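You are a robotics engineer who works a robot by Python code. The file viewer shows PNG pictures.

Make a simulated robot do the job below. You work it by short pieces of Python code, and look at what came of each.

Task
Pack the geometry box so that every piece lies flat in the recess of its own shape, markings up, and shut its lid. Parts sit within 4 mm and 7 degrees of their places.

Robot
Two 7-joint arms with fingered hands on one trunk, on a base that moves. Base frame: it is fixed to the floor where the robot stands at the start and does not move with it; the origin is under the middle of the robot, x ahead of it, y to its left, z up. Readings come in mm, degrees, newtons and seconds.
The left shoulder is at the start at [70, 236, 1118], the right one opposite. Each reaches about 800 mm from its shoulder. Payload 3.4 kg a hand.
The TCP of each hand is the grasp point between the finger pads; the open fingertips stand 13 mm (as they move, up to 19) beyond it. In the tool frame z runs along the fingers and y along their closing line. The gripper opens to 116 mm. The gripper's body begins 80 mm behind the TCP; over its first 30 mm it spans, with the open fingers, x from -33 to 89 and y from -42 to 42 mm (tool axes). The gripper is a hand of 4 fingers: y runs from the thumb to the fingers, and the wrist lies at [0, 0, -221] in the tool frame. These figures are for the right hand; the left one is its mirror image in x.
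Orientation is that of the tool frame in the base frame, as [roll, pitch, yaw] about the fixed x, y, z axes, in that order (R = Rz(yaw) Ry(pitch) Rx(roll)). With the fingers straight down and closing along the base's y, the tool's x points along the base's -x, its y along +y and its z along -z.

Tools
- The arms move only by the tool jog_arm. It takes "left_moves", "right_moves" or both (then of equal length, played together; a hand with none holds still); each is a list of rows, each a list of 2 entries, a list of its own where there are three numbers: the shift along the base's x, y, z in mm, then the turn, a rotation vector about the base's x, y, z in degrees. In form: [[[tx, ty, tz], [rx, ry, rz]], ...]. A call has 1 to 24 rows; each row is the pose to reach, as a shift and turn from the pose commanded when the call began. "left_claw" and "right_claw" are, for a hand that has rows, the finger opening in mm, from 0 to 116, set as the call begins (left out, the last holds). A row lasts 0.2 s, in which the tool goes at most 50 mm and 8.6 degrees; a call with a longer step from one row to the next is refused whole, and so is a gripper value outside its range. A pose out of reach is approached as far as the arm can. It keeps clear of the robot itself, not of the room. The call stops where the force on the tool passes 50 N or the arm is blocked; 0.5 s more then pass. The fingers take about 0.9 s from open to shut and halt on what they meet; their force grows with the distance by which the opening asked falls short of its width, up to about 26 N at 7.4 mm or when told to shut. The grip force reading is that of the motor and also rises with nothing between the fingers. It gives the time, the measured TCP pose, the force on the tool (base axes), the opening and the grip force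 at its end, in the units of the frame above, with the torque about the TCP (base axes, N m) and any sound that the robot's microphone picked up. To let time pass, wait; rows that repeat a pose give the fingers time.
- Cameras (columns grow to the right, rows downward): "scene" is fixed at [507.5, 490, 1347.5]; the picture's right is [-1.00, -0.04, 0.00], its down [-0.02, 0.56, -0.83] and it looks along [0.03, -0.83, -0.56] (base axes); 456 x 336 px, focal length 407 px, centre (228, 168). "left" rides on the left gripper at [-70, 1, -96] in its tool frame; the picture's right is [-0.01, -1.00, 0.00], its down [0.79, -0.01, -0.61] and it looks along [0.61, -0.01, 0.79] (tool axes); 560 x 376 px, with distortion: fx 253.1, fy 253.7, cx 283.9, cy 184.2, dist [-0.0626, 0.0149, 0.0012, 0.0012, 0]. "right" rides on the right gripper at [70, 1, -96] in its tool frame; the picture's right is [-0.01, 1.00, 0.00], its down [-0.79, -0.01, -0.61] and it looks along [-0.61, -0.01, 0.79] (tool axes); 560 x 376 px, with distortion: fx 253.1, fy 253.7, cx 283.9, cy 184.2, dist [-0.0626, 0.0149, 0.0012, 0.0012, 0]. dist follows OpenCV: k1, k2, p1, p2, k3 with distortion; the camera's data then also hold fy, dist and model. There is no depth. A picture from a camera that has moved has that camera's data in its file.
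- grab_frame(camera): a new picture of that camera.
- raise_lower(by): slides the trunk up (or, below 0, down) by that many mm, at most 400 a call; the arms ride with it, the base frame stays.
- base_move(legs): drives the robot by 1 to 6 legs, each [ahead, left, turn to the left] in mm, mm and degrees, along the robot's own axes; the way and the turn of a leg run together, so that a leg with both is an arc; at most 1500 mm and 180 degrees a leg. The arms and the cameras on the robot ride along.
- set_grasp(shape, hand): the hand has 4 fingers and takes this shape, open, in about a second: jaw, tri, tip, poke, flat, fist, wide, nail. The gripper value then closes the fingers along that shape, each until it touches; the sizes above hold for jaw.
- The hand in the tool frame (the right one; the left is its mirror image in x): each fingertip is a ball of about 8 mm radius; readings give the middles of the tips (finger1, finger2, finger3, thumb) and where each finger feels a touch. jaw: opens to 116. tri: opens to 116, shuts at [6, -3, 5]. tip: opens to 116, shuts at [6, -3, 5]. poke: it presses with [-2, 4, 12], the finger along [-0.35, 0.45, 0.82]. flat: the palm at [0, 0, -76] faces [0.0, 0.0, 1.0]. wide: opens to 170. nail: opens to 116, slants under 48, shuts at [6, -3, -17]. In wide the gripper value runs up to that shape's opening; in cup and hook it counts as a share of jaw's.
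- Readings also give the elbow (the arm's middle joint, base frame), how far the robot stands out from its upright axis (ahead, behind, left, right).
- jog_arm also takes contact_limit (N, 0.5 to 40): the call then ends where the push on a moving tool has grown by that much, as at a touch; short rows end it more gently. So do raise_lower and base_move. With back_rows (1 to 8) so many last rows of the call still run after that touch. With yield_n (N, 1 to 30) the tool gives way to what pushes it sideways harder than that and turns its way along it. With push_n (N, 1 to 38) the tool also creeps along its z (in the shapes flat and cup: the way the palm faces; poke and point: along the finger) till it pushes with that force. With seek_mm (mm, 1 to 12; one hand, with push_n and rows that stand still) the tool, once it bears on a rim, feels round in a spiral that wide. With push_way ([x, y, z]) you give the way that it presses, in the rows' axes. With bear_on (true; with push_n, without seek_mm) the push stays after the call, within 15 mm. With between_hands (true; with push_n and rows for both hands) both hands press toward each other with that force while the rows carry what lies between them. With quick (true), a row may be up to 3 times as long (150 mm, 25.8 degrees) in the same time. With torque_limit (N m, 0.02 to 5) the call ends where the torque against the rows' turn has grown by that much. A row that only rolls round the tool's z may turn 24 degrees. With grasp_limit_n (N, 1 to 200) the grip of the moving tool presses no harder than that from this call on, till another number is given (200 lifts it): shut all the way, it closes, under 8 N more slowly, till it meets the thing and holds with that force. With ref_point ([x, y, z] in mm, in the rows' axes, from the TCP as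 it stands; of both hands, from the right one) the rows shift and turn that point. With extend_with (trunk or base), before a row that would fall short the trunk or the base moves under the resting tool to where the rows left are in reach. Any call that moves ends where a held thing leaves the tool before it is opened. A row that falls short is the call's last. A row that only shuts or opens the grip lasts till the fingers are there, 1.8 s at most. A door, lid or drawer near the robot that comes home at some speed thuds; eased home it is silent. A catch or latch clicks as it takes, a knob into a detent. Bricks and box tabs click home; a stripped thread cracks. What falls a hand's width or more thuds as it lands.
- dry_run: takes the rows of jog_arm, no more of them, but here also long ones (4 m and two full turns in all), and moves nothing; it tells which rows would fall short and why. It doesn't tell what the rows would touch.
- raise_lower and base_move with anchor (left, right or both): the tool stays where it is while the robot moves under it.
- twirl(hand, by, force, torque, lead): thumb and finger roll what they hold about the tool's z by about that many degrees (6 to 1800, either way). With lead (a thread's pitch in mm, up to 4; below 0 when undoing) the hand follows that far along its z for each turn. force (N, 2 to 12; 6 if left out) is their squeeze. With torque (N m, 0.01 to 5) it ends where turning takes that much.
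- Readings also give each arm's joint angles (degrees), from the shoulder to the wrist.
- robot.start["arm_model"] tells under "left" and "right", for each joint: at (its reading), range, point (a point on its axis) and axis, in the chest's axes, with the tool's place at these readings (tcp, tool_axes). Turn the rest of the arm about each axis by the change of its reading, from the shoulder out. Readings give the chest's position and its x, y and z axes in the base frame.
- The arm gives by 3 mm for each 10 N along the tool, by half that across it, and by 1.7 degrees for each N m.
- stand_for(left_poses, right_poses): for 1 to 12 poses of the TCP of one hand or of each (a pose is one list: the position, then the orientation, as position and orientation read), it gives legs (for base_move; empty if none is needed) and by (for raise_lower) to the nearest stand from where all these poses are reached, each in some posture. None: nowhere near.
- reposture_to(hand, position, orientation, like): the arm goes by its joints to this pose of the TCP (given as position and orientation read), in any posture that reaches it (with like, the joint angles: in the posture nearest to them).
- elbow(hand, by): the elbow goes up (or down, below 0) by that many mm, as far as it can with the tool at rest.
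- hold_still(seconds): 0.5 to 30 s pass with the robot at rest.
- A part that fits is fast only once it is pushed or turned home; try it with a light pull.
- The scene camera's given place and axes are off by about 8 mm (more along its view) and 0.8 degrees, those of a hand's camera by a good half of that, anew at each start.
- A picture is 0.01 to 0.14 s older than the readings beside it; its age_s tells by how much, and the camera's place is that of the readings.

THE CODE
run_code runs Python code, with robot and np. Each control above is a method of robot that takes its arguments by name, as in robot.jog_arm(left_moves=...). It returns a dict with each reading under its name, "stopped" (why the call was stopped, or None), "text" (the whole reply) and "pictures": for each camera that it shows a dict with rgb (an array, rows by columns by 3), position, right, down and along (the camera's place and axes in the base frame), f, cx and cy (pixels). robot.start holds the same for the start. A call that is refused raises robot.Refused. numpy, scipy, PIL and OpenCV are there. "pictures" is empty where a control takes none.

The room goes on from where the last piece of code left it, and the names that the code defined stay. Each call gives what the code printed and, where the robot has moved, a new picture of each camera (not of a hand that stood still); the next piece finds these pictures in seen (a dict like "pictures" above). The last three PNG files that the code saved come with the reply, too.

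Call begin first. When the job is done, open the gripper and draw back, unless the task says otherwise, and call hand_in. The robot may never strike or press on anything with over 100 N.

Request:
begin()

```text
The code runs in /workdir/runs/start0.
time: 0.0
left_position: [412.3, 11.8, 1009.2]
left_orientation: [179.9, -0.1, 180.0]
left_ft_force: [0.5, 0.5, -0.1]
left_ft_torque: [0.01, -0.01, 0.01]
left_gripper_width: 116.0
left_gripper_force: 0.1
left_shape: jaw
left_fingertips: [[-19.2, 66.2, 5.1], [18.6, 66.0, 4.9], [19.2, -66.0, 4.5], [-19.4, -65.3, 5.2]]
left_joint angles: [90.6, 17.5, -70.9, 98.5, -86.5, 109.0, -8.3]
left_elbow: [336.4, 292.9, 1130.5]
right_position: [311.5, -341.7, 972.1]
right_orientation: [-179.9, -0.1, -179.9]
right_ft_force: [0.8, -0.8, 0.0]
right_ft_torque: [-0.01, 0.0, -0.03]
right_gripper_width: 116.1
right_gripper_force: 0.0
right_shape: jaw
right_fingertips: [[18.4, 64.9, 4.9], [-19.2, 65.8, 5.6], [-19.2, -65.6, 4.7], [18.4, -66.1, 5.1]]
right_joint angles: [27.9, 114.7, -18.8, 135.8, 113.1, -82.1, -55.8]
right_elbow: [43.5, -488.2, 1223.7]
trunk travel left (down, up): [-625.0, 315.0]
robot x, y, heading: [2.3, 0.2, 0.1]
stands out: [507.0, 263.0, 355.0, 566.0]
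chest position: [2.4, -0.7, 1118.2]
chest axes: [[1.0, 0.0, -0.0021], [0.0, 1.0, 0.0012], [0.0021, -0.0012, 1.0]]
at 0 s; pictures: scene, right, left
```

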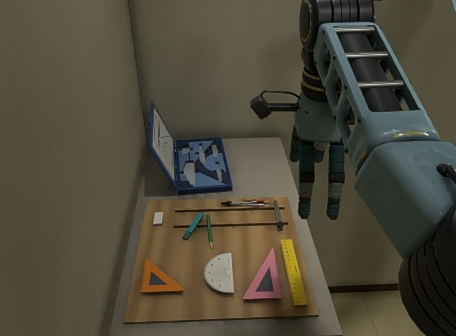

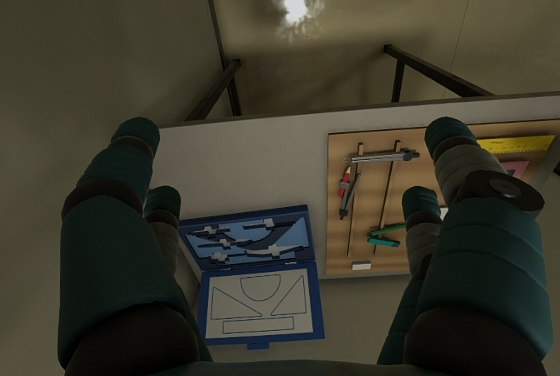

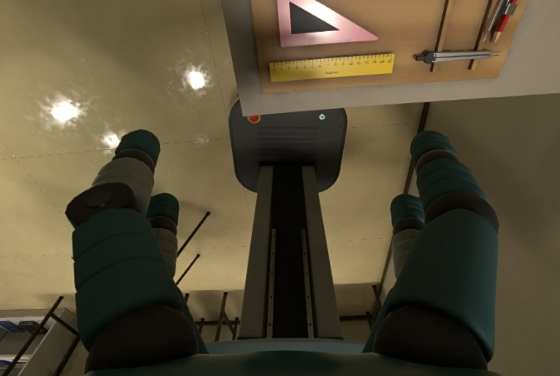

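```python
from PIL import Image
import cv2
print(robot.start.keys())
for k,v in robot.start['pictures'].items():
    print(k,{a:b for a,b in v.items() if a!='rgb'})
print(robot.start['arm_model'])
def up(im,name,s=3,box=None):
    if box: im=im[box[1]:box[3],box[0]:box[2]]
    Image.fromarray(cv2.resize(im,None,fx=s,fy=s,interpolation=cv2.INTER_CUBIC)).save(name)
P=robot.start['pictures']
up(P['scene']['rgb'],'a.png',5,(100,90,350,336))
up(P['right']['rgb'],'b.png',4,(160,110,560,376))
```

```text
dict_keys(['stopped', 'text', 'time', 'left_position', 'left_orientation', 'left_ft_force', 'left_ft_torque', 'left_gripper_width', 'left_gripper_force', 'left_shape', 'left_fingertips', 'left_joint angles', 'left_elbow', 'right_position', 'right_orientation', 'right_ft_force', 'right_ft_torque', 'right_gripper_width', 'right_gripper_force', 'right_shape', 'right_fingertips', 'right_joint angles', 'right_elbow', 'trunk travel left (down, up)', 'robot x, y, heading', 'stands out', 'chest position', 'chest axes', 'pictures', 'arm_model'])
scene {'position': array([ 507.5,  490. , 1347.5]), 'right': array([-0.9992, -0.0403,  0.    ]), 'down': array([-0.0225,  0.5574, -0.83  ]), 'along': array([ 0.0335, -0.8293, -0.5578]), 'f': 406.9, 'cx': 228.0, 'cy': 168.0, 'age_s': 0.131}
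right {'position': array([ 242.6, -341. , 1068.1]), 'right': array([0.0075, 1.    , 0.001 ]), 'down': array([ 0.7958, -0.0066,  0.6054]), 'along': array([ 0.6054, -0.0037, -0.7958]), 'f': 253.1, 'cx': 283.9, 'cy': 184.2, 'fy': 253.7, 'dist': array([-0.0626,  0.0149,  0.0012,  0.0012,  0.    ]), 'model': 'radial', 'age_s': 0.115}
left {'position': array([ 480.7,   12.2, 1105.1]), 'right': array([ 0.0095, -1.    , -0.0019]), 'down': array([-0.7941, -0.0088,  0.6078]), 'along': array([-0.6078, -0.0043, -0.7941]), 'f': 253.1, 'cx': 283.9, 'cy': 184.2, 'fy': 253.7, 'dist': array([-0.0626,  0.0149,  0.0012,  0.0012,  0.    ]), 'model': 'radial', 'age_s': 0.118}
{'left': {'at': [90.62, 17.46, -70.87, 98.45, -86.53, 109.0, -8.34], 'range': [[-66.0, 170.0], [-23.0, 147.0], [-147.0, 147.0], [2.0, 144.0], [-164.0, 164.0], [-115.0, 115.0], [-172.0, 172.0]], 'point': [[67.7, 170.6, 0.0], [67.7, 237.5, -0.1], [145.9, 262.1, 0.9], [336.6, 293.7, 12.7], [378.0, 207.6, 46.3], [406.1, 14.6, 113.8], [406.3, 14.5, 58.8]], 'axis': [[0.0, -1.0, 0.0012], [-0.0129, 0.0012, 0.9999], [-0.9538, -0.3, -0.012], [0.1105, -0.3138, -0.943], [-0.136, 0.9352, -0.3271], [0.9894, 0.1451, 0.0035], [-0.0037, 0.0012, 1.0]], 'slides': [False, False, False, False, False, False, False], 'tcp': [406.9, 14.3, -107.7], 'tool_axes': [[-1.0, -0.0001, -0.0037], [-0.0001, 1.0, -0.0012], [0.0037, -0.0012, -1.0]]}, 'right': {'at': [27.87, 114.7, -18.82, 135.79, 113.06, -82.1, -55.84], 'range': [[-66.0, 170.0], [-23.0, 147.0], [-147.0, 147.0], [2.0, 144.0], [-164.0, 164.0], [-115.0, 115.0], [-172.0, 172.0]], 'point': [[67.7, -167.8, 0.4], [67.7, -234.7, 0.5], [51.6, -309.2, 30.9], [41.9, -486.9, 107.1], [137.6, -453.8, 105.1], [306.7, -338.8, 77.0], [306.9, -338.9, 22.0]], 'axis': [[0.0, -1.0, 0.0012], [-0.883, -0.0006, -0.4693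], [-0.1961, -0.908, 0.3701], [-0.1187, 0.3967, 0.9103], [0.8194, 0.5569, -0.1359], [0.5625, -0.8268, 0.0033], [0.0031, -0.0018, -1.0]], 'slides': [False, False, False, False, False, False, False], 'tcp': [307.4, -339.2, -144.4], 'tool_axes': [[-1.0, -0.0012, -0.0031], [-0.0012, 1.0, -0.0018], [0.0031, -0.0018, -1.0]]}}
at 0 s; pictures: a.png, b.png
```

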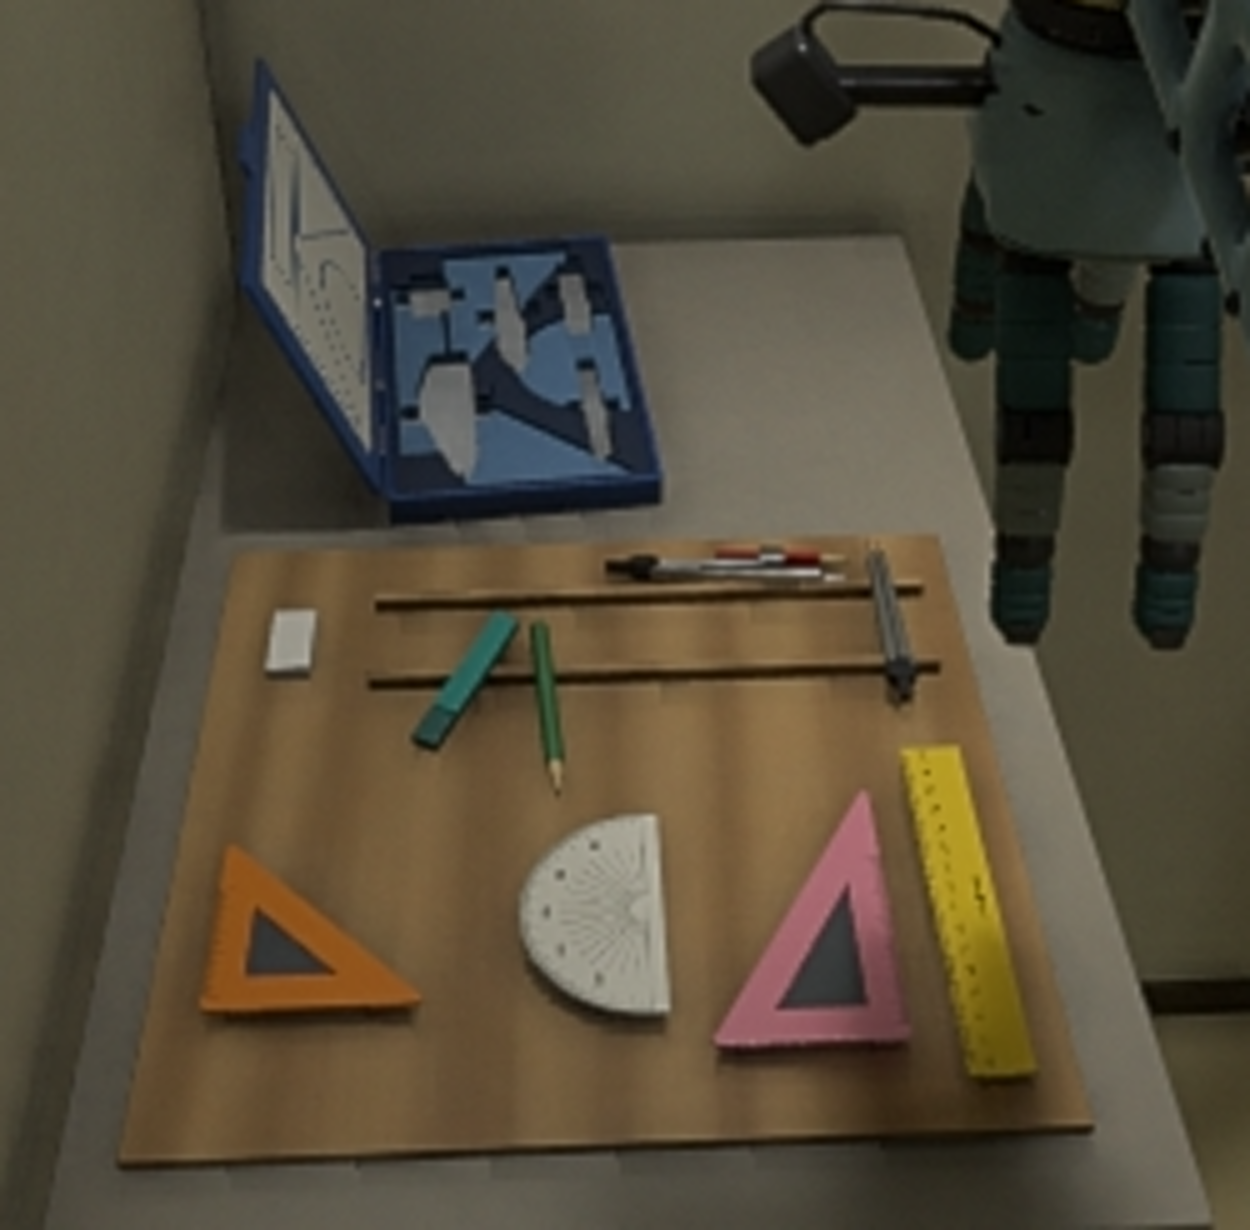

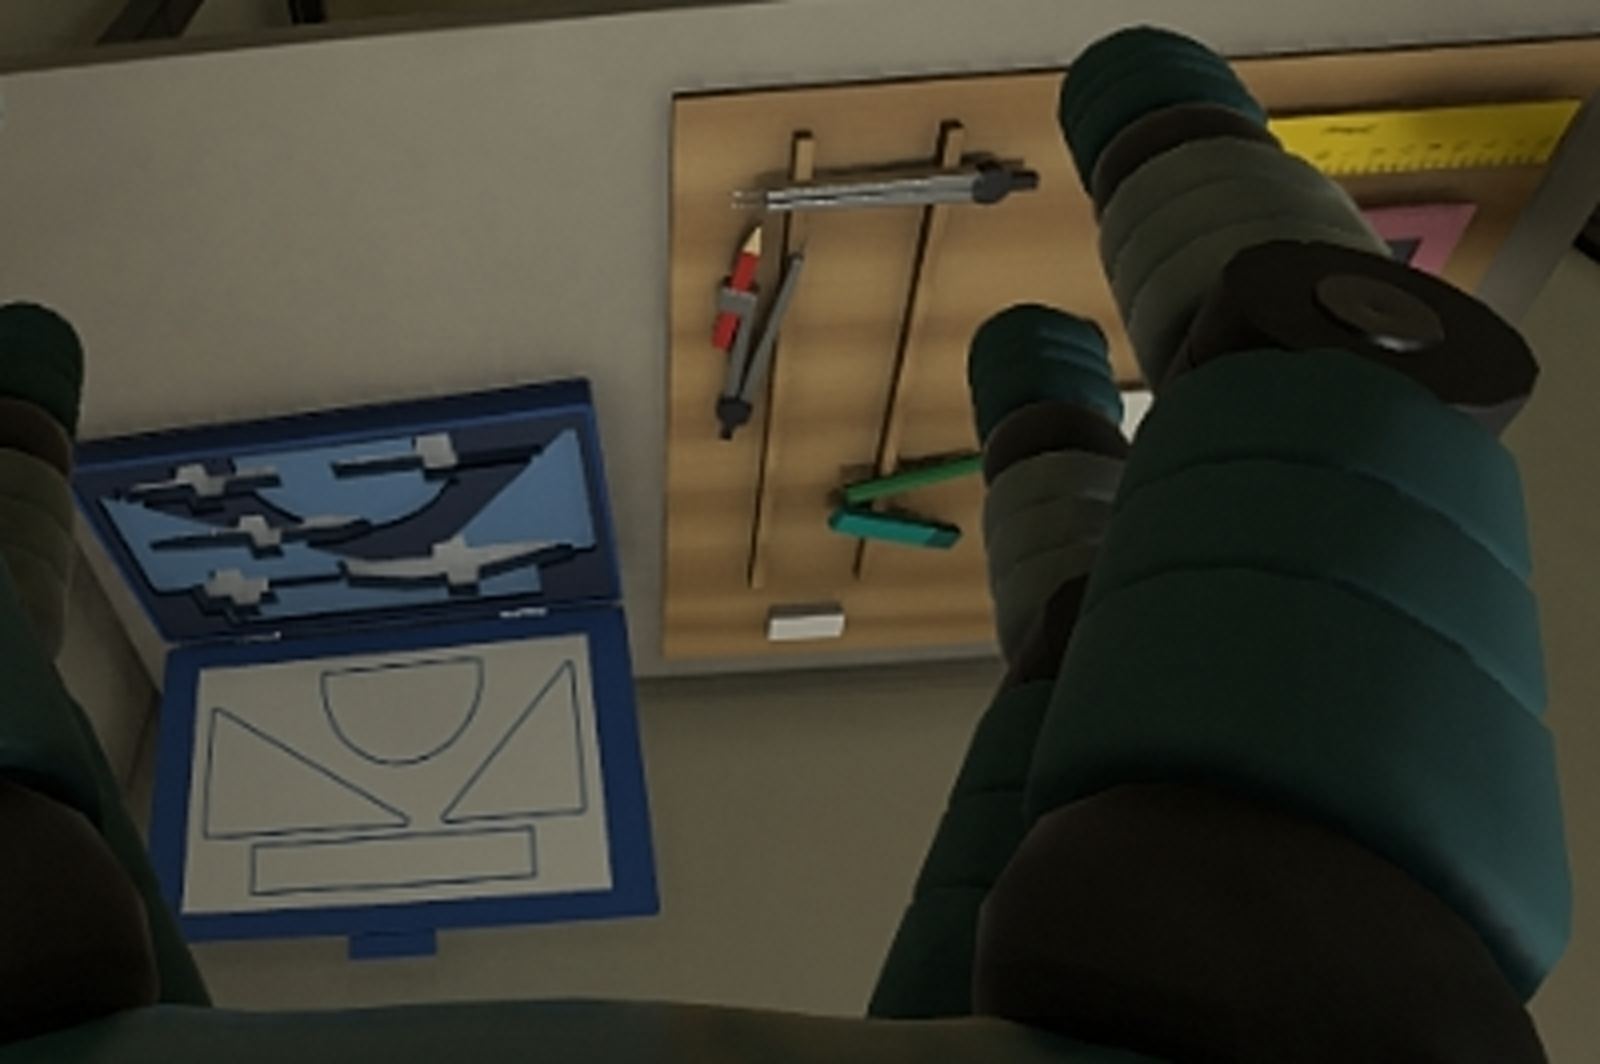

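```python
from scipy.spatial.transform import Rotation as Rot
np.set_printoptions(precision=1,suppress=True,linewidth=160)
def K(p): return np.array([[p['f'],0,p['cx']],[0,p.get('fy',p['f']),p['cy']],[0,0,1.]])
def Rc(p): return np.array([p['right'],p['down'],p['along']]).T
def ray(p,uv):
    d=np.array(p.get('dist',np.zeros(5)),float)
    n=cv2.undistortPointsIter(np.array([[uv]],float),K(p),d,None,None,(3,50,1e-9))[0,0]
    r=Rc(p)@np.array([n[0],n[1],1]); return np.array(p['position'],float),r/np.linalg.norm(r)
def onz(p,uv,z):
    o,r=ray(p,uv); return o+r*(z-o[2])/r[2]
def proj(p,X):
    X=np.asarray(X,float); c=(X-p['position'])@Rc(p)
    x=c[...,0]/c[...,2]; y=c[...,1]/c[...,2]
    k1,k2,p1,p2,k3=p.get('dist',np.zeros(5)); r2=x*x+y*y; s=1+k1*r2+k2*r2*r2
    xd=x*s+2*p1*x*y+p2*(r2+2*x*x); yd=y*s+p1*(r2+2*y*y)+2*p2*x*y
    uv=np.stack([xd*p['f']+p['cx'],yd*p.get('fy',p['f'])+p['cy']],-1)
    uv[c[...,2]<=1]=-1e4
    return uv
def tri(obs):
    A=np.zeros((3,3));b=np.zeros(3)
    for p,uv in obs:
        o,r=ray(p,uv);M=np.eye(3)-np.outer(r,r);A+=M;b+=M@o
    X=np.linalg.solve(A,b)
    return X,[np.round(proj(p,X[None])[0]-uv,1) for p,uv in obs]
s=lambda u,v:(100+u/5,90+v/5)
r=lambda u,v:(160+u/4,110+v/4)
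for n,a,b in [('board near-right',s(938,537),r(673,96)),('board far-right',s(235,552),r(665,655)),('eraser',s(290,638),r(806,625)),('box near left',s(660,478),r(590,402)),('box hinge left',s(385,490),r(622,602)),('lid top left',s(243,285),r(660,912)),('lid top right',s(262,58),r(135,945))]:
    print(n,tri([(P['scene'],a),(P['right'],b)]))
print(tri([(P['scene'],s(938,537)),(P['left'],(500,78)),(P['right'],r(673,96))]))
print(tri([(P['scene'],s(1090,1125)),(P['left'],(262,93))]))
```

```text
board near-right (array([ 397.5, -280.3,  749.5]), [array([-0.4, -0.2]), array([ 0.3, -0.7])])
board far-right (array([ 727.9, -252.3,  751.5]), [array([-0., -0.]), array([ 0., -0.])])
eraser (array([ 689. , -184.1,  759.6]), [array([-0.3, -0.3]), array([ 0.2, -0.4])])
box near left (array([ 529.9, -303.9,  762.4]), [array([-0., -0.]), array([0., 0.])])
box hinge left (array([ 660. , -282.3,  766.8]), [array([0.1, 0.2]), array([-0.1,  0.3])])
lid top left (array([ 713.9, -272.9,  886.6]), [array([-0.2, -0.5]), array([ 0.2, -0.6])])
lid top right (array([ 751.9, -510.5,  886.4]), [array([-0.2, -0.7]), array([ 0.5, -1. ])])
(array([ 397.4, -281.6,  751.2]), [array([-0.3, -1.1]), array([-2.7,  0. ]), array([-0.4, -0.2])])
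(array([368.8,  42.9, 746. ]), [array([ 0.8, -0.2]), array([-0.1, -1.1])])
at 0 s; pictures: none, as the robot has not moved
```

```python
import time
for uv in [(388,48),(235,63),(400,62),(230,78)]: print(onz(P['right'],uv,0))
for uv in [(160,128),(560,92)]: print('edge',onz(P['right'],uv,745))
for uv in [(243,115),(560,93)]: print('edge',onz(P['left'],uv,745))
for uv in [(232,110),(345,112),(250,190),(330,190)]: print('base',onz(P['left'],uv,250))
S=dict(robot.start)
def upd(r):
    for k,v in r.items():
        if k not in('pictures',): S[k]=v
    return r
def pose(h): return np.array(S[h+'_position'],float),Rot.from_euler('xyz',S[h+'_orientation'],degrees=True)
def DOWN(yaw,tilt=0):
    # tilt about tool y
    return Rot.from_euler('xyz',[180,0,yaw],degrees=True)*Rot.from_euler('y',tilt,degrees=True)
def rows_to(h,pos,R=None,step=40,astep=7.5,rv=None):
    p0,R0=pose(h); d=np.array(pos,float)-p0
    if rv is None: rv=np.zeros(3) if R is None else (R*R0.inv()).as_rotvec(degrees=True)
    n=int(max(1,np.ceil(np.linalg.norm(d)/step),np.ceil(np.linalg.norm(rv)/astep)))
    return [[(d*i/n).tolist(),(np.array(rv)*i/n).tolist()] for i in range(1,n+1)]
def st(h):
    print(h,'t',S['time'],'pos',S[h+'_position'],'ori',S[h+'_orientation'],'F',S[h+'_ft_force'],'w',S[h+'_gripper_width'],'gf',S[h+'_gripper_force'],'stop',S['stopped'])
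def jog(h,rows,claw=None,**kw):
    a={h+'_moves':rows}
    if claw is not None:a[h+'_claw']=claw
    return upd(robot.jog_arm(**a,**kw))
def goto(h,pos,R=None,claw=None,step=40,astep=7.5,rv=None,**kw):
    rows=rows_to(h,pos,R,step,astep,rv)
    while len(rows)>24:
        jog(h,rows[:20],claw,**kw)
        if S['stopped']: print('STOP',S['stopped']);return
        o=np.array(rows[19]); rows=[(np.array(x)-o).tolist() for x in rows[20:]]
    r=jog(h,rows,claw,**kw)
    if S['stopped']: print('STOP',S['stopped'])
    return r
def dry(h,pos,R=None,rv=None):
    print(robot.dry_run(**{h+'_moves':rows_to(h,pos,R,200,30,rv)})['text'])
def grab(c):
    r=robot.grab_frame(camera=c); p=r['pictures'][c]
    if c!='scene':
        p['tcp']=np.array(r.get(c+'_position',S[c+'_position']));p['ori']=np.array(r.get(c+'_orientation',S[c+'_orientation']))
    return p
dry('left',[450,-20,830],DOWN(180,37))
print(DOWN(180,37).as_matrix())
```

```text
[402.3  58.1   0. ]
[ 454.7 -534.4    0. ]
[452.2 117.4   0. ]
[ 511.6 -561.4    0. ]
edge [ 388.6 -514.7  745. ]
edge [338.5  21.6 745. ]
edge [334.1  72.5 745. ]
edge [ 378.5 -392.6  745. ]
base [151.  192.7 250. ]
base [ 147.7 -204.1  250. ]
base [-207.   154.3  250. ]
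base [-203.1 -192.5  250. ]
every row is in reach
left fingertips at the last pose, as now bent (base frame): [[460.0, 47.0, 815.0], [429.0, 47.0, 837.0], [430.0, -85.0, 838.0], [460.0, -85.0, 815.0]]
[[-0.8  0.  -0.6]
 [ 0.   1.   0. ]
 [ 0.6  0.  -0.8]]
at 0 s; pictures: scene
```

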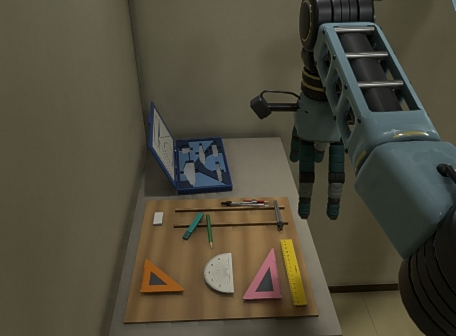

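```python
dry('left',[470,-40,850],DOWN(180,-25))
goto('left',[470,-40,850],DOWN(180,-25));st('left')
L=[grab('left')]
up(L[0]['rgb'],'a.png',3)
print({k:v for k,v in L[0].items() if k!='rgb'})
```

```text
every row is in reach
left fingertips at the last pose, as now bent (base frame): [[487.0, 27.0, 854.0], [453.0, 27.0, 837.0], [453.0, -105.0, 838.0], [487.0, -105.0, 854.0]]
left t 2.4 pos [469.0, -38.6, 848.7] ori [179.9, 24.9, 180.0] F [0.2, -0.3, 0.6] w 116.0 gf 0.0 stop None
{'position': array([490.5, -37.9, 966.7]), 'right': array([ 0., -1.,  0.]), 'down': array([-1. , -0. ,  0.2]), 'along': array([-0.2, -0. , -1. ]), 'f': 253.1, 'cx': 283.9, 'cy': 184.2, 'fy': 253.7, 'dist': array([-0.1,  0. ,  0. ,  0. ,  0. ]), 'model': 'radial', 'age_s': 0.129, 'tcp': array([469. , -38.6, 848.7]), 'ori': array([179.9,  24.9, 180. ])}
at 2 s; pictures: scene, left, a.png
```

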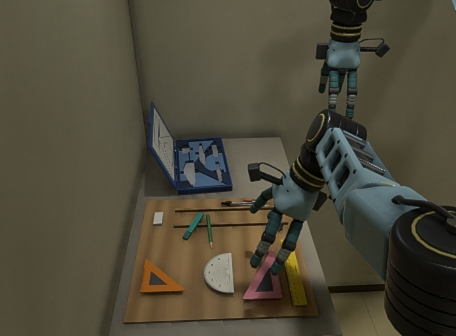

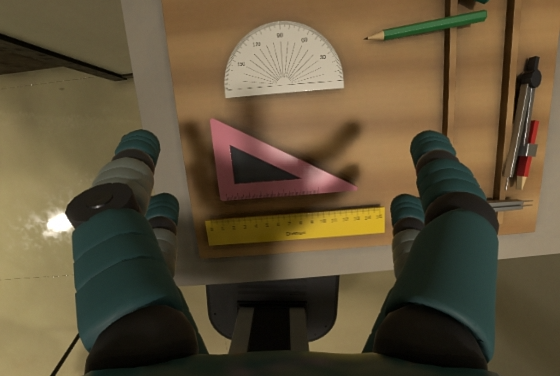

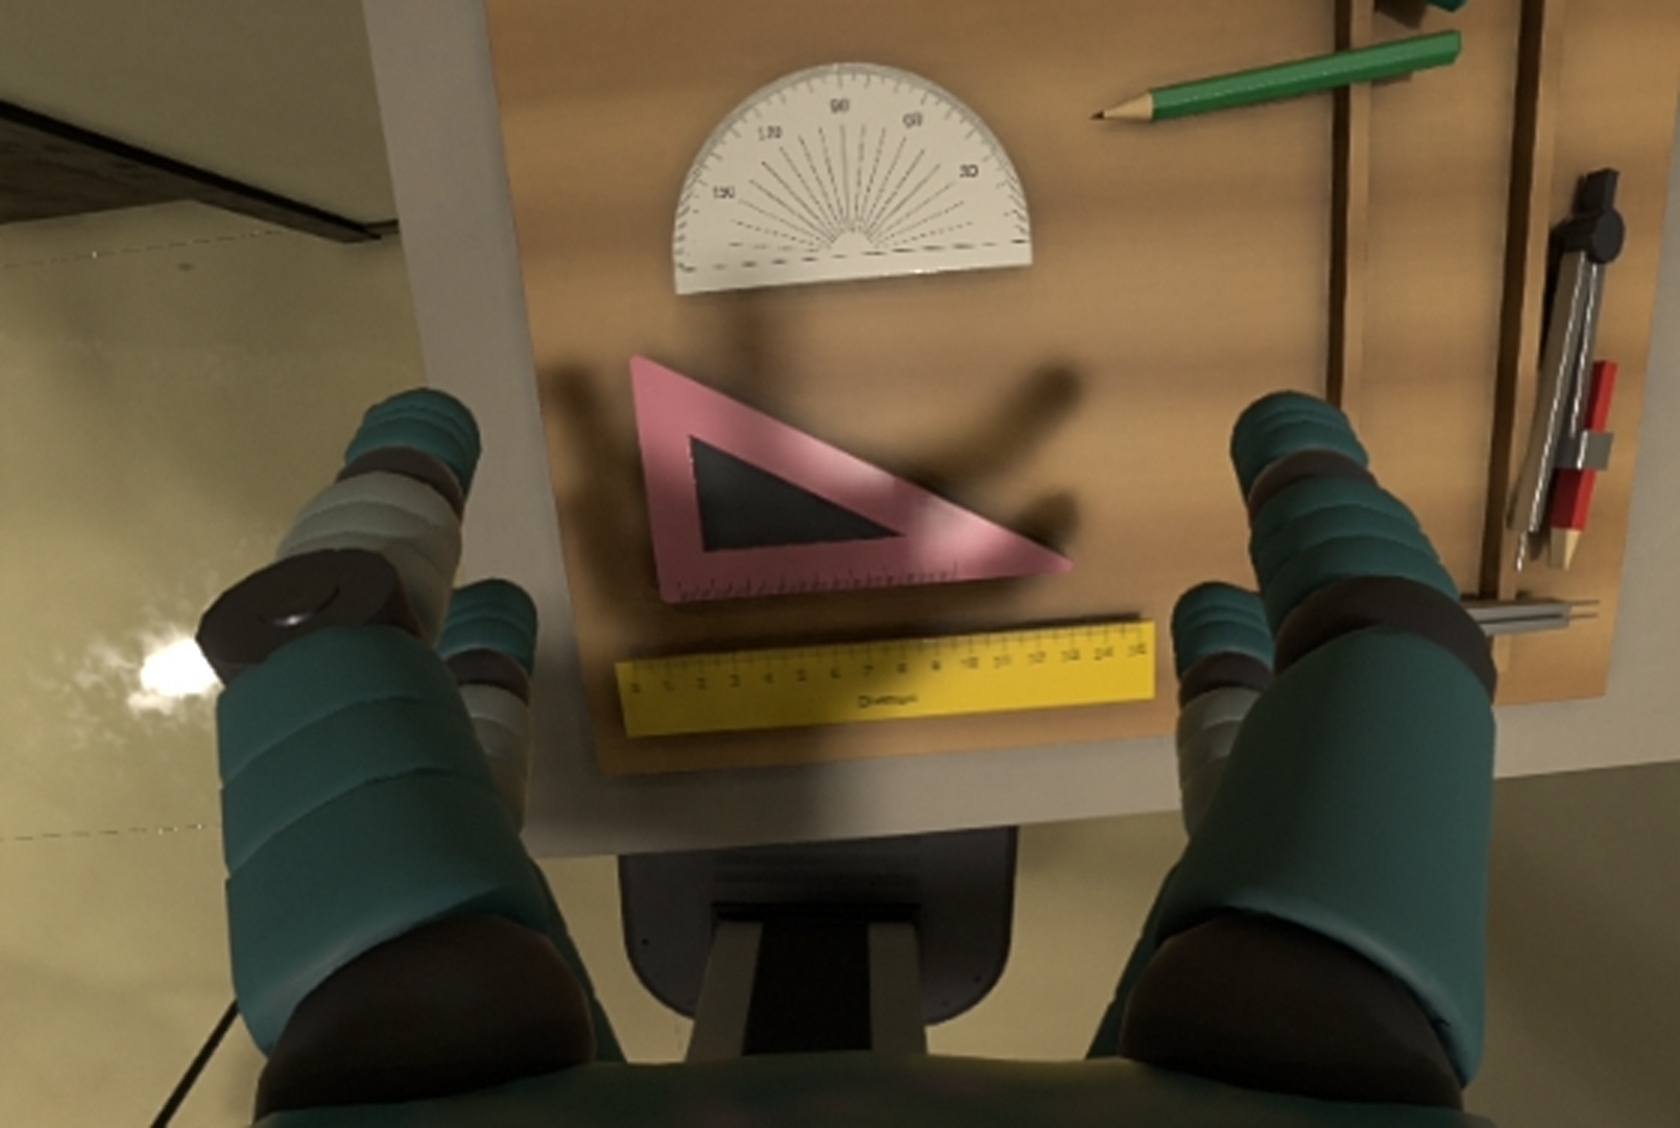

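```python
np.set_printoptions(precision=2,suppress=True,linewidth=160)
dry('left',[620,-40,850],DOWN(180,-30))
goto('left',[620,-40,850],DOWN(180,-30));st('left')
L.append(grab('left'));up(L[-1]['rgb'],'a.png',3)
dry('left',[560,-170,860],DOWN(180,-30))
goto('left',[560,-170,860],DOWN(180,-30));st('left')
L.append(grab('left'));up(L[-1]['rgb'],'b.png',3)
```

```text
every row is in reach
left fingertips at the last pose, as now bent (base frame): [[638.0, 26.0, 857.0], [605.0, 26.0, 837.0], [605.0, -106.0, 838.0], [638.0, -106.0, 857.0]]
left t 3.7 pos [617.4, -39.9, 853.1] ori [179.8, 30.0, 179.8] F [0.3, -0.3, -0.8] w 116.0 gf 0.0 stop None
left hand would fall short: row 1 (row 1: joint 2 at its end (1 is at the shoulder); short by 5.0 mm and 0.0 degrees; the last pose is in reach with the trunk moved by -50.0 mm; with extend_with the robot looks for a place from which the rows are in reach)
left fingertips at the last pose, as now bent (base frame): [[580.0, -104.0, 863.0], [547.0, -104.0, 844.0], [547.0, -236.0, 845.0], [580.0, -236.0, 864.0]]
left t 5.3 pos [561.7, -168.7, 859.2] ori [-179.7, 30.4, -179.4] F [-0.4, -0.4, 0.0] w 116.0 gf 0.0 stop None
at 5 s; pictures: scene, left, a.png, b.png
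```

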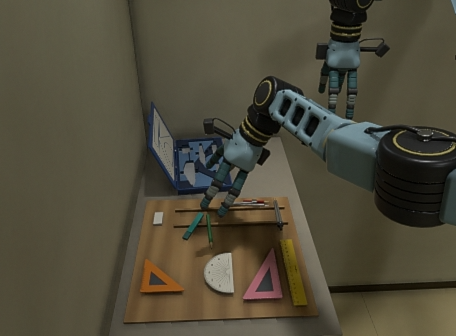

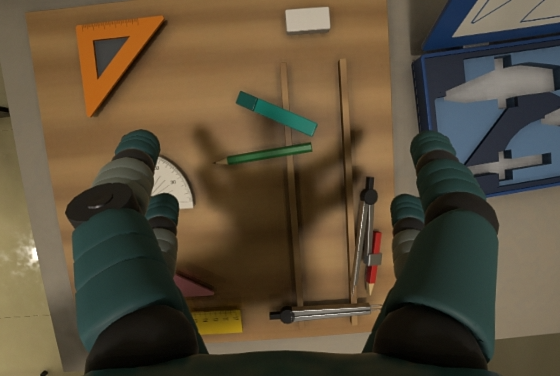

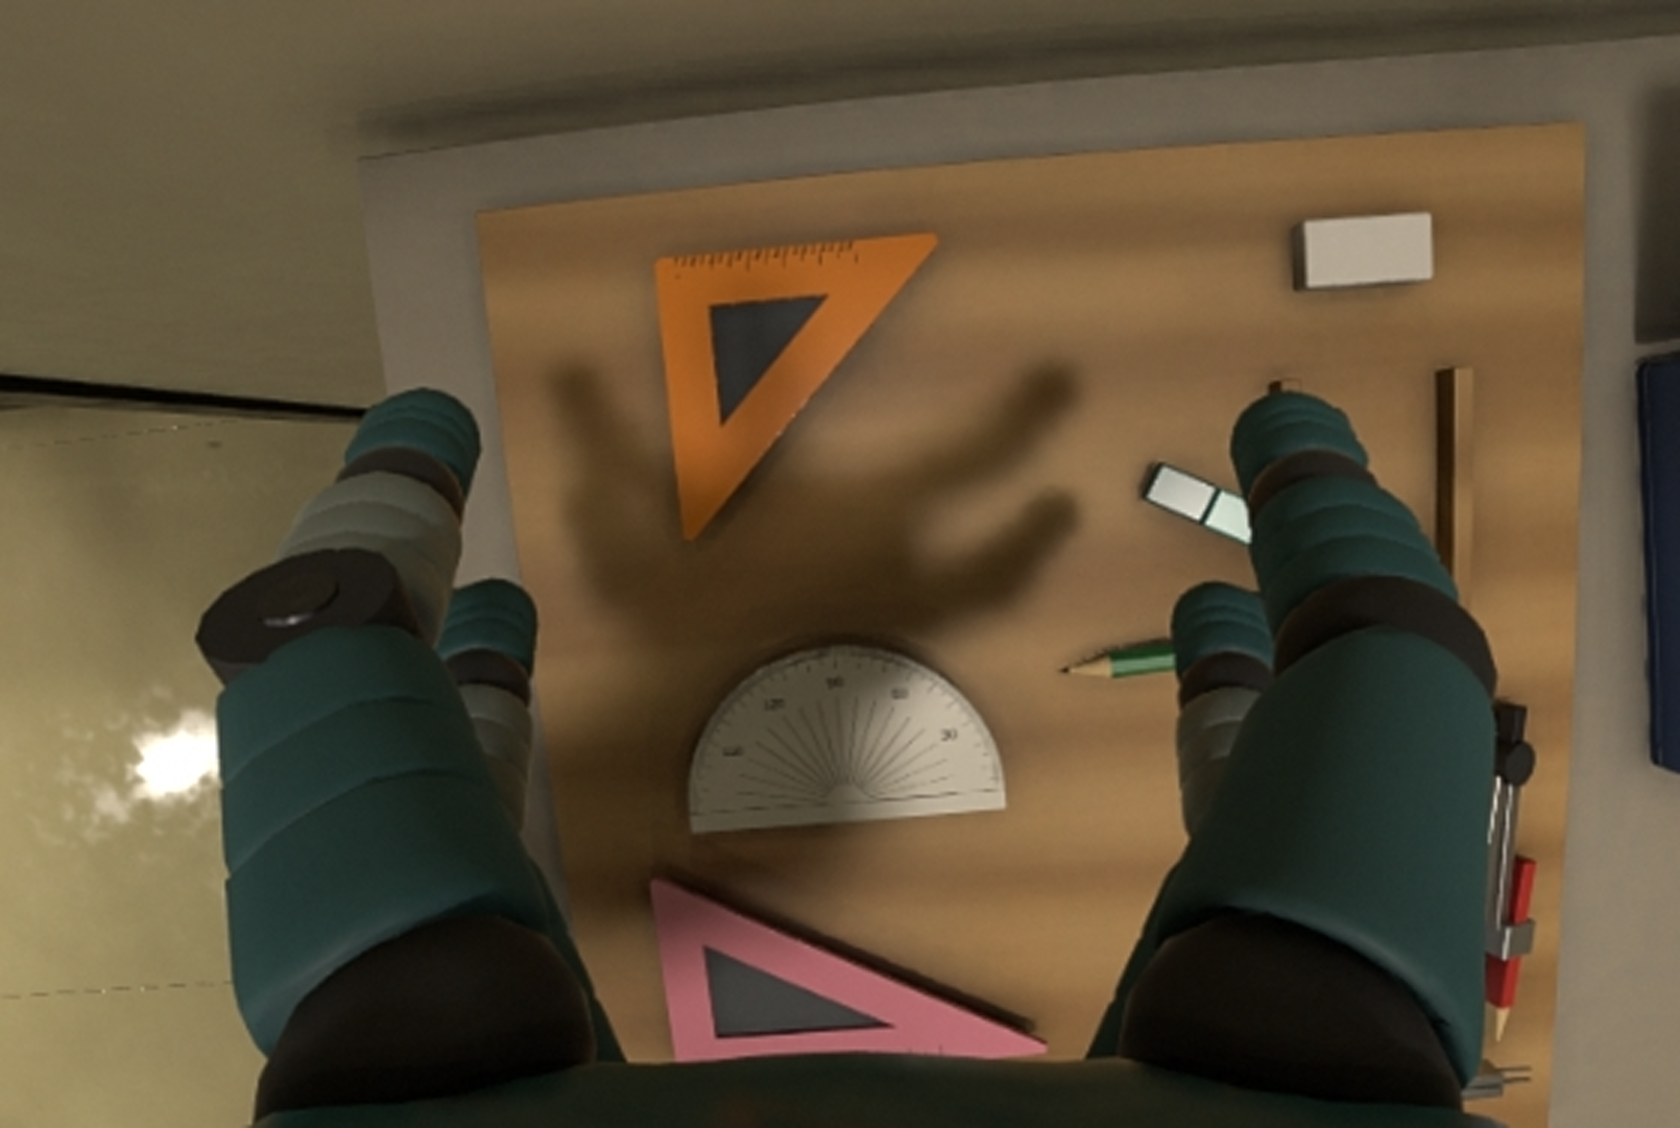

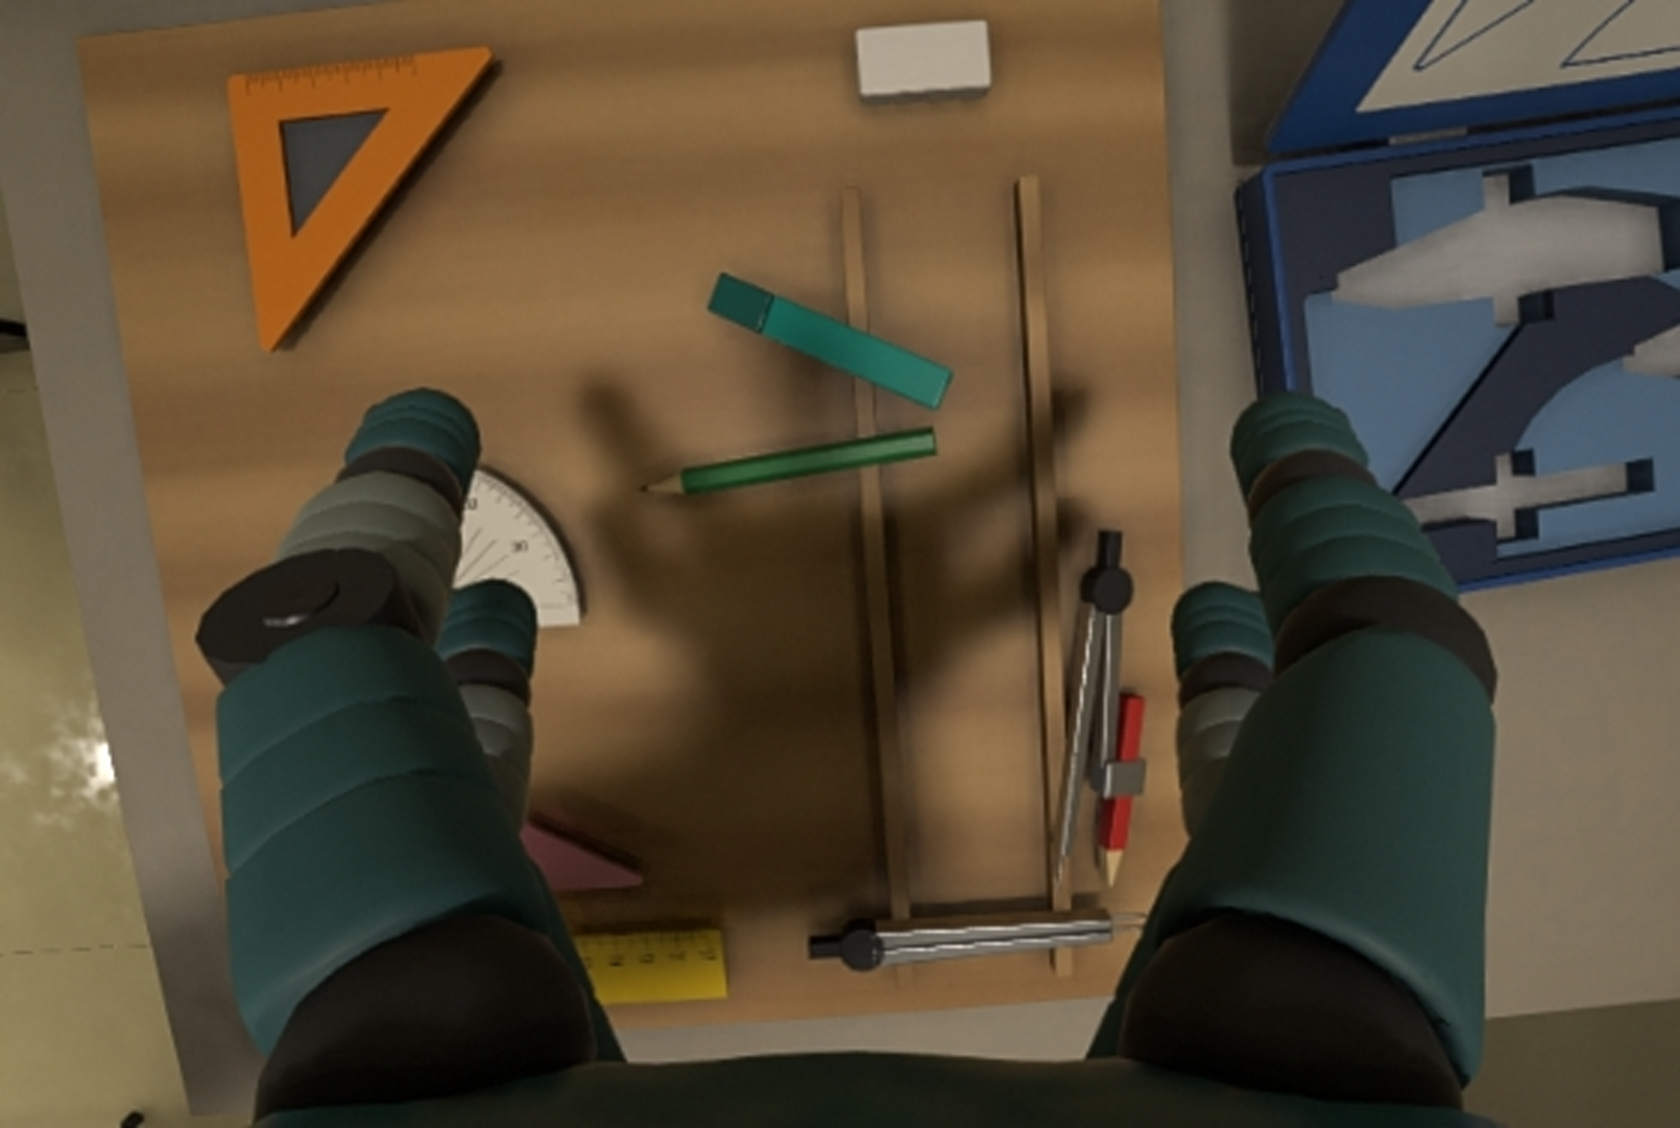

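```python
for uv in [s(900,237),s(240,237),s(985,510)]: print('table',onz(P['scene'],uv,745))
for uv in [(335,292),(395,288)]: print('wall foot',onz(P['scene'],uv,0))
for uv in [(235,122),(215,10)]: print('wall foot R',onz(P['right'],uv,0))
goto('left',[450,0,950],DOWN(180,-10))
dry('left',[250,330,950],DOWN(180,0))
goto('left',[250,330,950],DOWN(180,0));st('left')
print(S['stands out'],S['left_joint angles'],S['chest position'])
```

```text
table [ 395.   -575.87  745.  ]
table [ 789.23 -559.97  745.  ]
table [ 371.2  -307.62  745.  ]
wall foot [ 115.07 -623.64    0.  ]
wall foot [-135.93 -654.14    0.  ]
wall foot R [ 702.73 -563.28    0.  ]
wall foot R [ 274.87 -586.1     0.  ]
left hand would fall short: row 2 (row 2: joint 4 at its end (1 is at the shoulder); short by 123.0 mm and 3.0 degrees; the last pose is in reach with the trunk moved by -100.0 mm; with extend_with the robot looks for a place from which the rows are in reach)
left fingertips at the last pose, as now bent (base frame): [[265.0, 396.0, 946.0], [227.0, 395.0, 946.0], [227.0, 263.0, 946.0], [265.0, 264.0, 946.0]]
left t 9.3 pos [311.4, 233.8, 950.1] ori [180.0, 2.8, -179.9] F [0.6, -0.7, 0.9] w 116.0 gf 0.1 stop None
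[400.0, 263.0, 561.0, 565.0] [81.1, 77.8, -68.5, 144.3, -83.3, 97.9, -23.4] [1.3, -0.8, 1122.8]
at 9 s; pictures: scene, left
```

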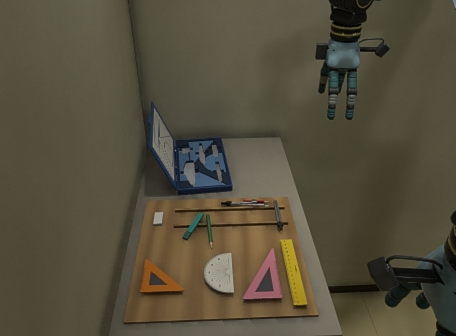

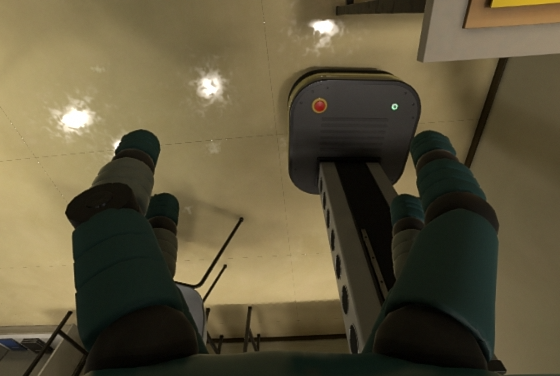

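```python
p=seen['left']
for uv,z in [((345,68),0),((345,72),60),((345,80),150),((337,13),0),((500,60),0),((467,165),0)]: print(uv,onz(p,uv,z))
r=upd(robot.base_move(legs=[[90,40,0]]));print(r['text'])
```

```text
(345, 68) [200.65  -2.1    0.  ]
(345, 72) [196.75   9.58  60.  ]
(345, 80) [187.19  26.58 150.  ]
(337, 13) [382.45  50.05   0.  ]
(500, 60) [ 248.66 -607.16    0.  ]
(467, 165) [-223.81 -667.27    0.  ]
time: 11.2
left_position: [398.1, 274.9, 949.6]
left_orientation: [180.0, 2.5, -180.0]
left_ft_force: [0.6, -0.4, -0.1]
left_ft_torque: [0.01, 0.01, -0.05]
left_gripper_width: 116.0
left_gripper_force: 0.1
left_shape: jaw
left_fingertips: [[-19.2, 66.2, 5.1], [18.6, 66.0, 4.9], [19.2, -66.0, 4.5], [-19.4, -65.3, 5.2]]
left_joint angles: [81.1, 77.7, -68.6, 144.0, -83.1, 97.9, -23.6]
left_elbow: [242.7, 539.0, 1118.4]
right_position: [399.6, -299.8, 971.4]
right_orientation: [180.0, -0.1, -179.9]
right_ft_force: [0.1, 0.2, 0.1]
right_ft_torque: [0.01, 0.0, 0.0]
right_gripper_width: 116.1
right_gripper_force: 0.0
right_shape: jaw
right_fingertips: [[18.4, 64.9, 4.9], [-19.2, 65.8, 5.6], [-19.2, -65.6, 4.7], [18.4, -66.1, 5.1]]
right_joint angles: [27.4, 114.5, -19.2, 135.8, 112.5, -81.5, -55.8]
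right_elbow: [133.7, -447.4, 1227.6]
trunk travel left (down, up): [-629.0, 311.0]
robot x, y, heading: [88.7, 42.9, 0.1]
stands out: [401.0, 263.0, 561.0, 565.0]
chest position: [89.9, 41.5, 1122.4]
chest axes: [[1.0, 0.0002, -0.0015], [-0.0002, 1.0, 0.0002], [0.0015, -0.0002, 1.0]]
at 11 s; pictures: scene, right, left
```

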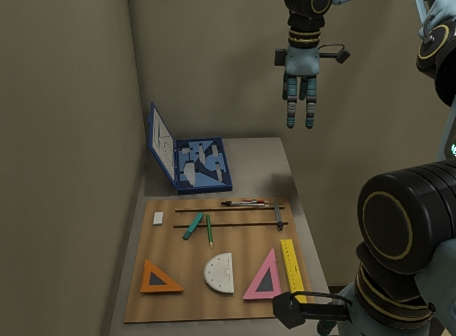

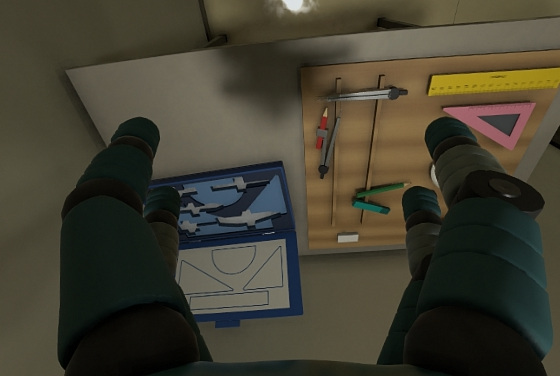

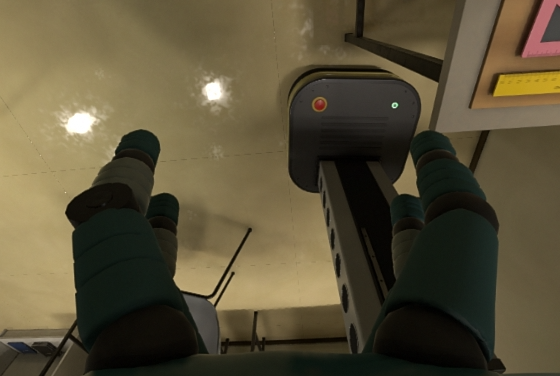

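```python
dry('right',[590,-400,880],DOWN(189,0))
dry('right',[560,-400,870],DOWN(189,12))
goto('right',[560,-390,890],DOWN(189,5));st('right');print(S['right_joint angles'],S['right_elbow'],S['stands out'])
Rr=[grab('right')];up(Rr[-1]['rgb'],'a.png',3)
```

```text
every row is in reach
right fingertips at the last pose, as now bent (base frame): [[560.0, -337.0, 876.0], [597.0, -332.0, 876.0], [618.0, -462.0, 876.0], [580.0, -468.0, 876.0]]
every row is in reach
right fingertips at the last pose, as now bent (base frame): [[529.0, -338.0, 870.0], [566.0, -332.0, 862.0], [586.0, -462.0, 862.0], [550.0, -468.0, 870.0]]
right t 13.7 pos [560.0, -390.9, 892.4] ori [-179.9, -4.8, -171.0] F [-1.2, -0.4, -0.4] w 116.1 gf 0.1 stop None
[-45.7, 123.3, 24.9, 86.2, 116.3, -72.6, -88.0] [294.8, -418.1, 1217.4] [535.0, 263.0, 561.0, 529.0]
at 14 s; pictures: scene, right, a.png
```

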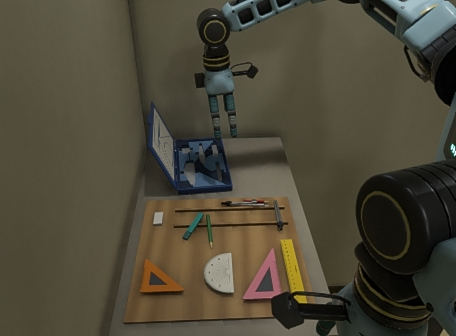

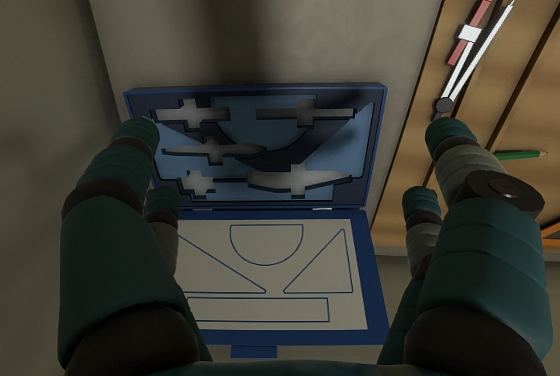

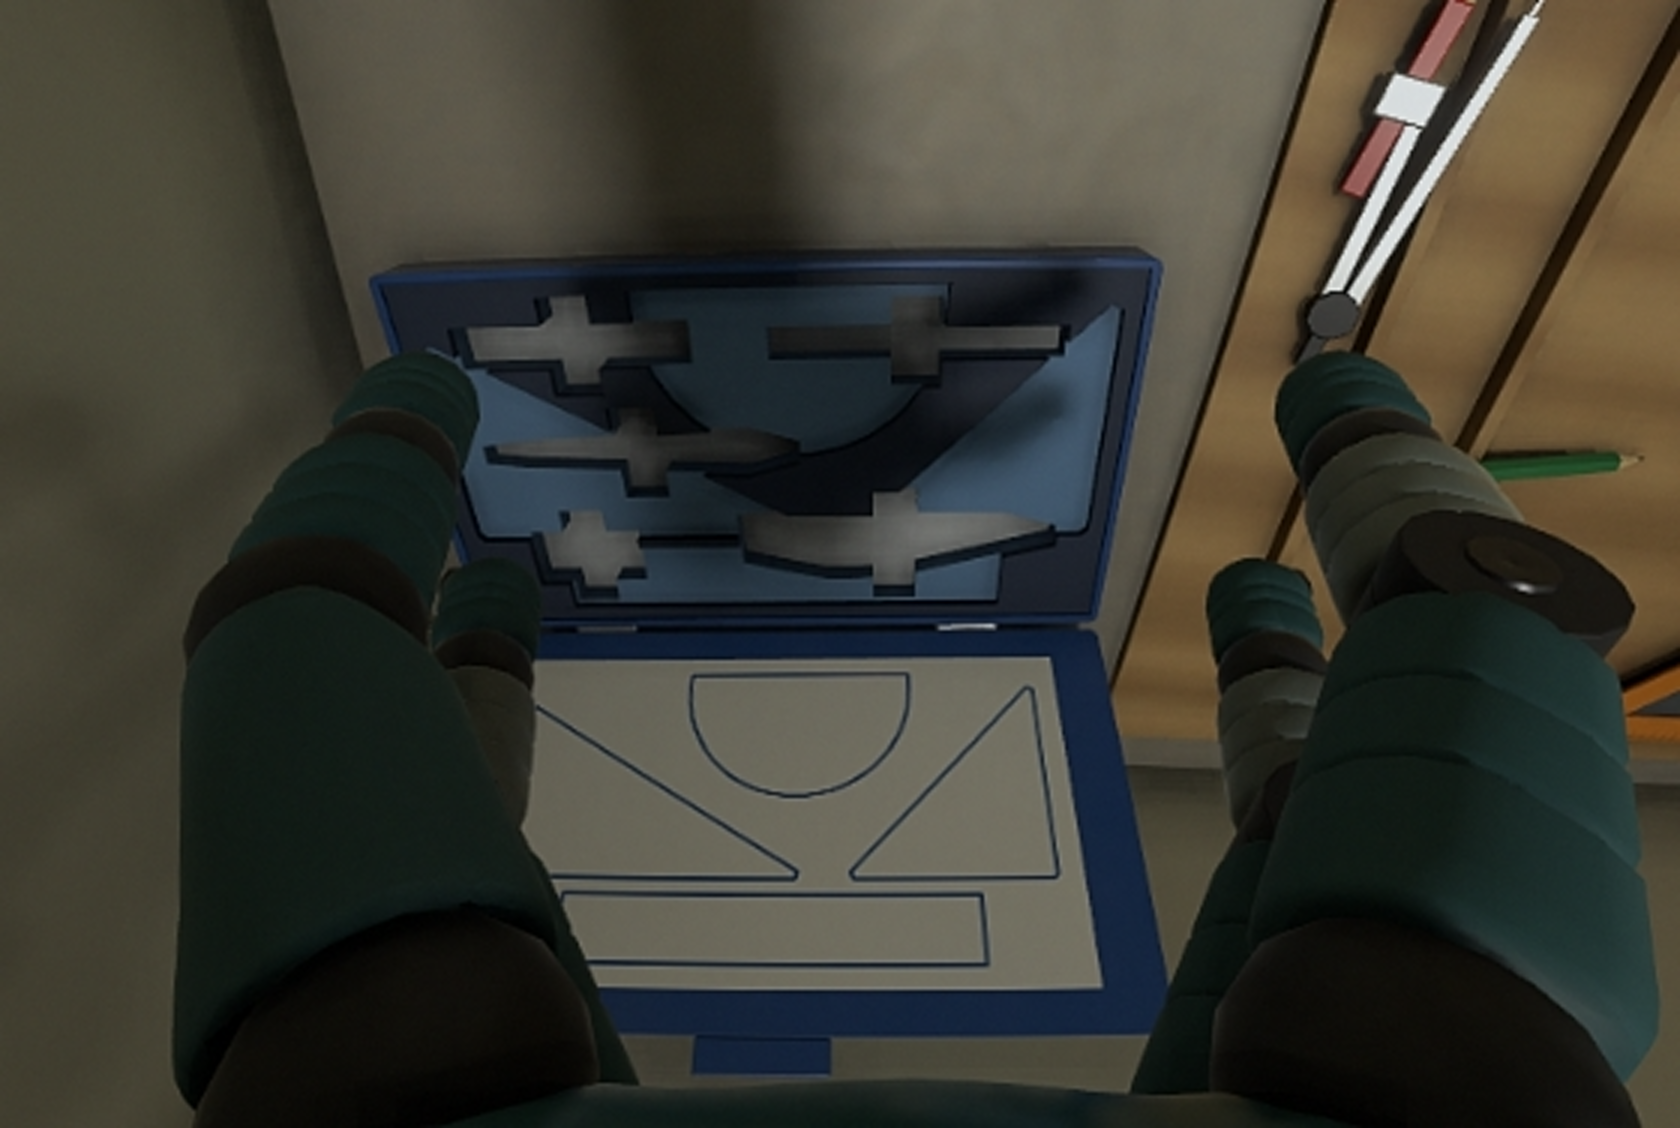

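```python
views=[([615,-395,850],189,5),([610,-345,815],189,5),([620,-445,815],189,5)]
for i,(p_,y_,t_) in enumerate(views):
    goto('right',p_,DOWN(y_,t_));st('right');print(S['right_joint angles'],S['stands out'])
    Rr.append(grab('right'))
    im=Rr[-1]['rgb'];im=(255*(im/255.)**0.65).astype(np.uint8)
    up(im,'abc'[i]+'.png',4,(80,0,480,230))
```

```text
right t 14.6 pos [613.0, -393.0, 849.0] ori [180.0, -5.3, -171.1] F [0.5, -0.2, 0.6] w 116.1 gf 0.1 stop None
[-64.7, 133.7, 32.2, 66.6, 123.9, -69.4, -95.5] [585.0, 263.0, 561.0, 513.0]
right t 15.5 pos [612.2, -346.0, 812.7] ori [-179.9, -5.2, -171.0] F [0.2, -0.1, 0.5] w 116.1 gf 0.0 stop None
[-66.7, 138.7, 29.6, 71.6, 125.8, -62.2, -89.1] [589.0, 263.0, 562.0, 480.0]
right t 16.6 pos [617.9, -422.3, 817.8] ori [179.7, -4.8, -170.9] F [-0.9, -0.2, -0.1] w 116.1 gf 0.1 stop None
[-66.5, 145.9, 8.2, 57.6, 153.0, -60.2, -112.1] [595.0, 263.0, 562.0, 543.0]
at 17 s; pictures: scene, right, a.png, b.png, c.png
```

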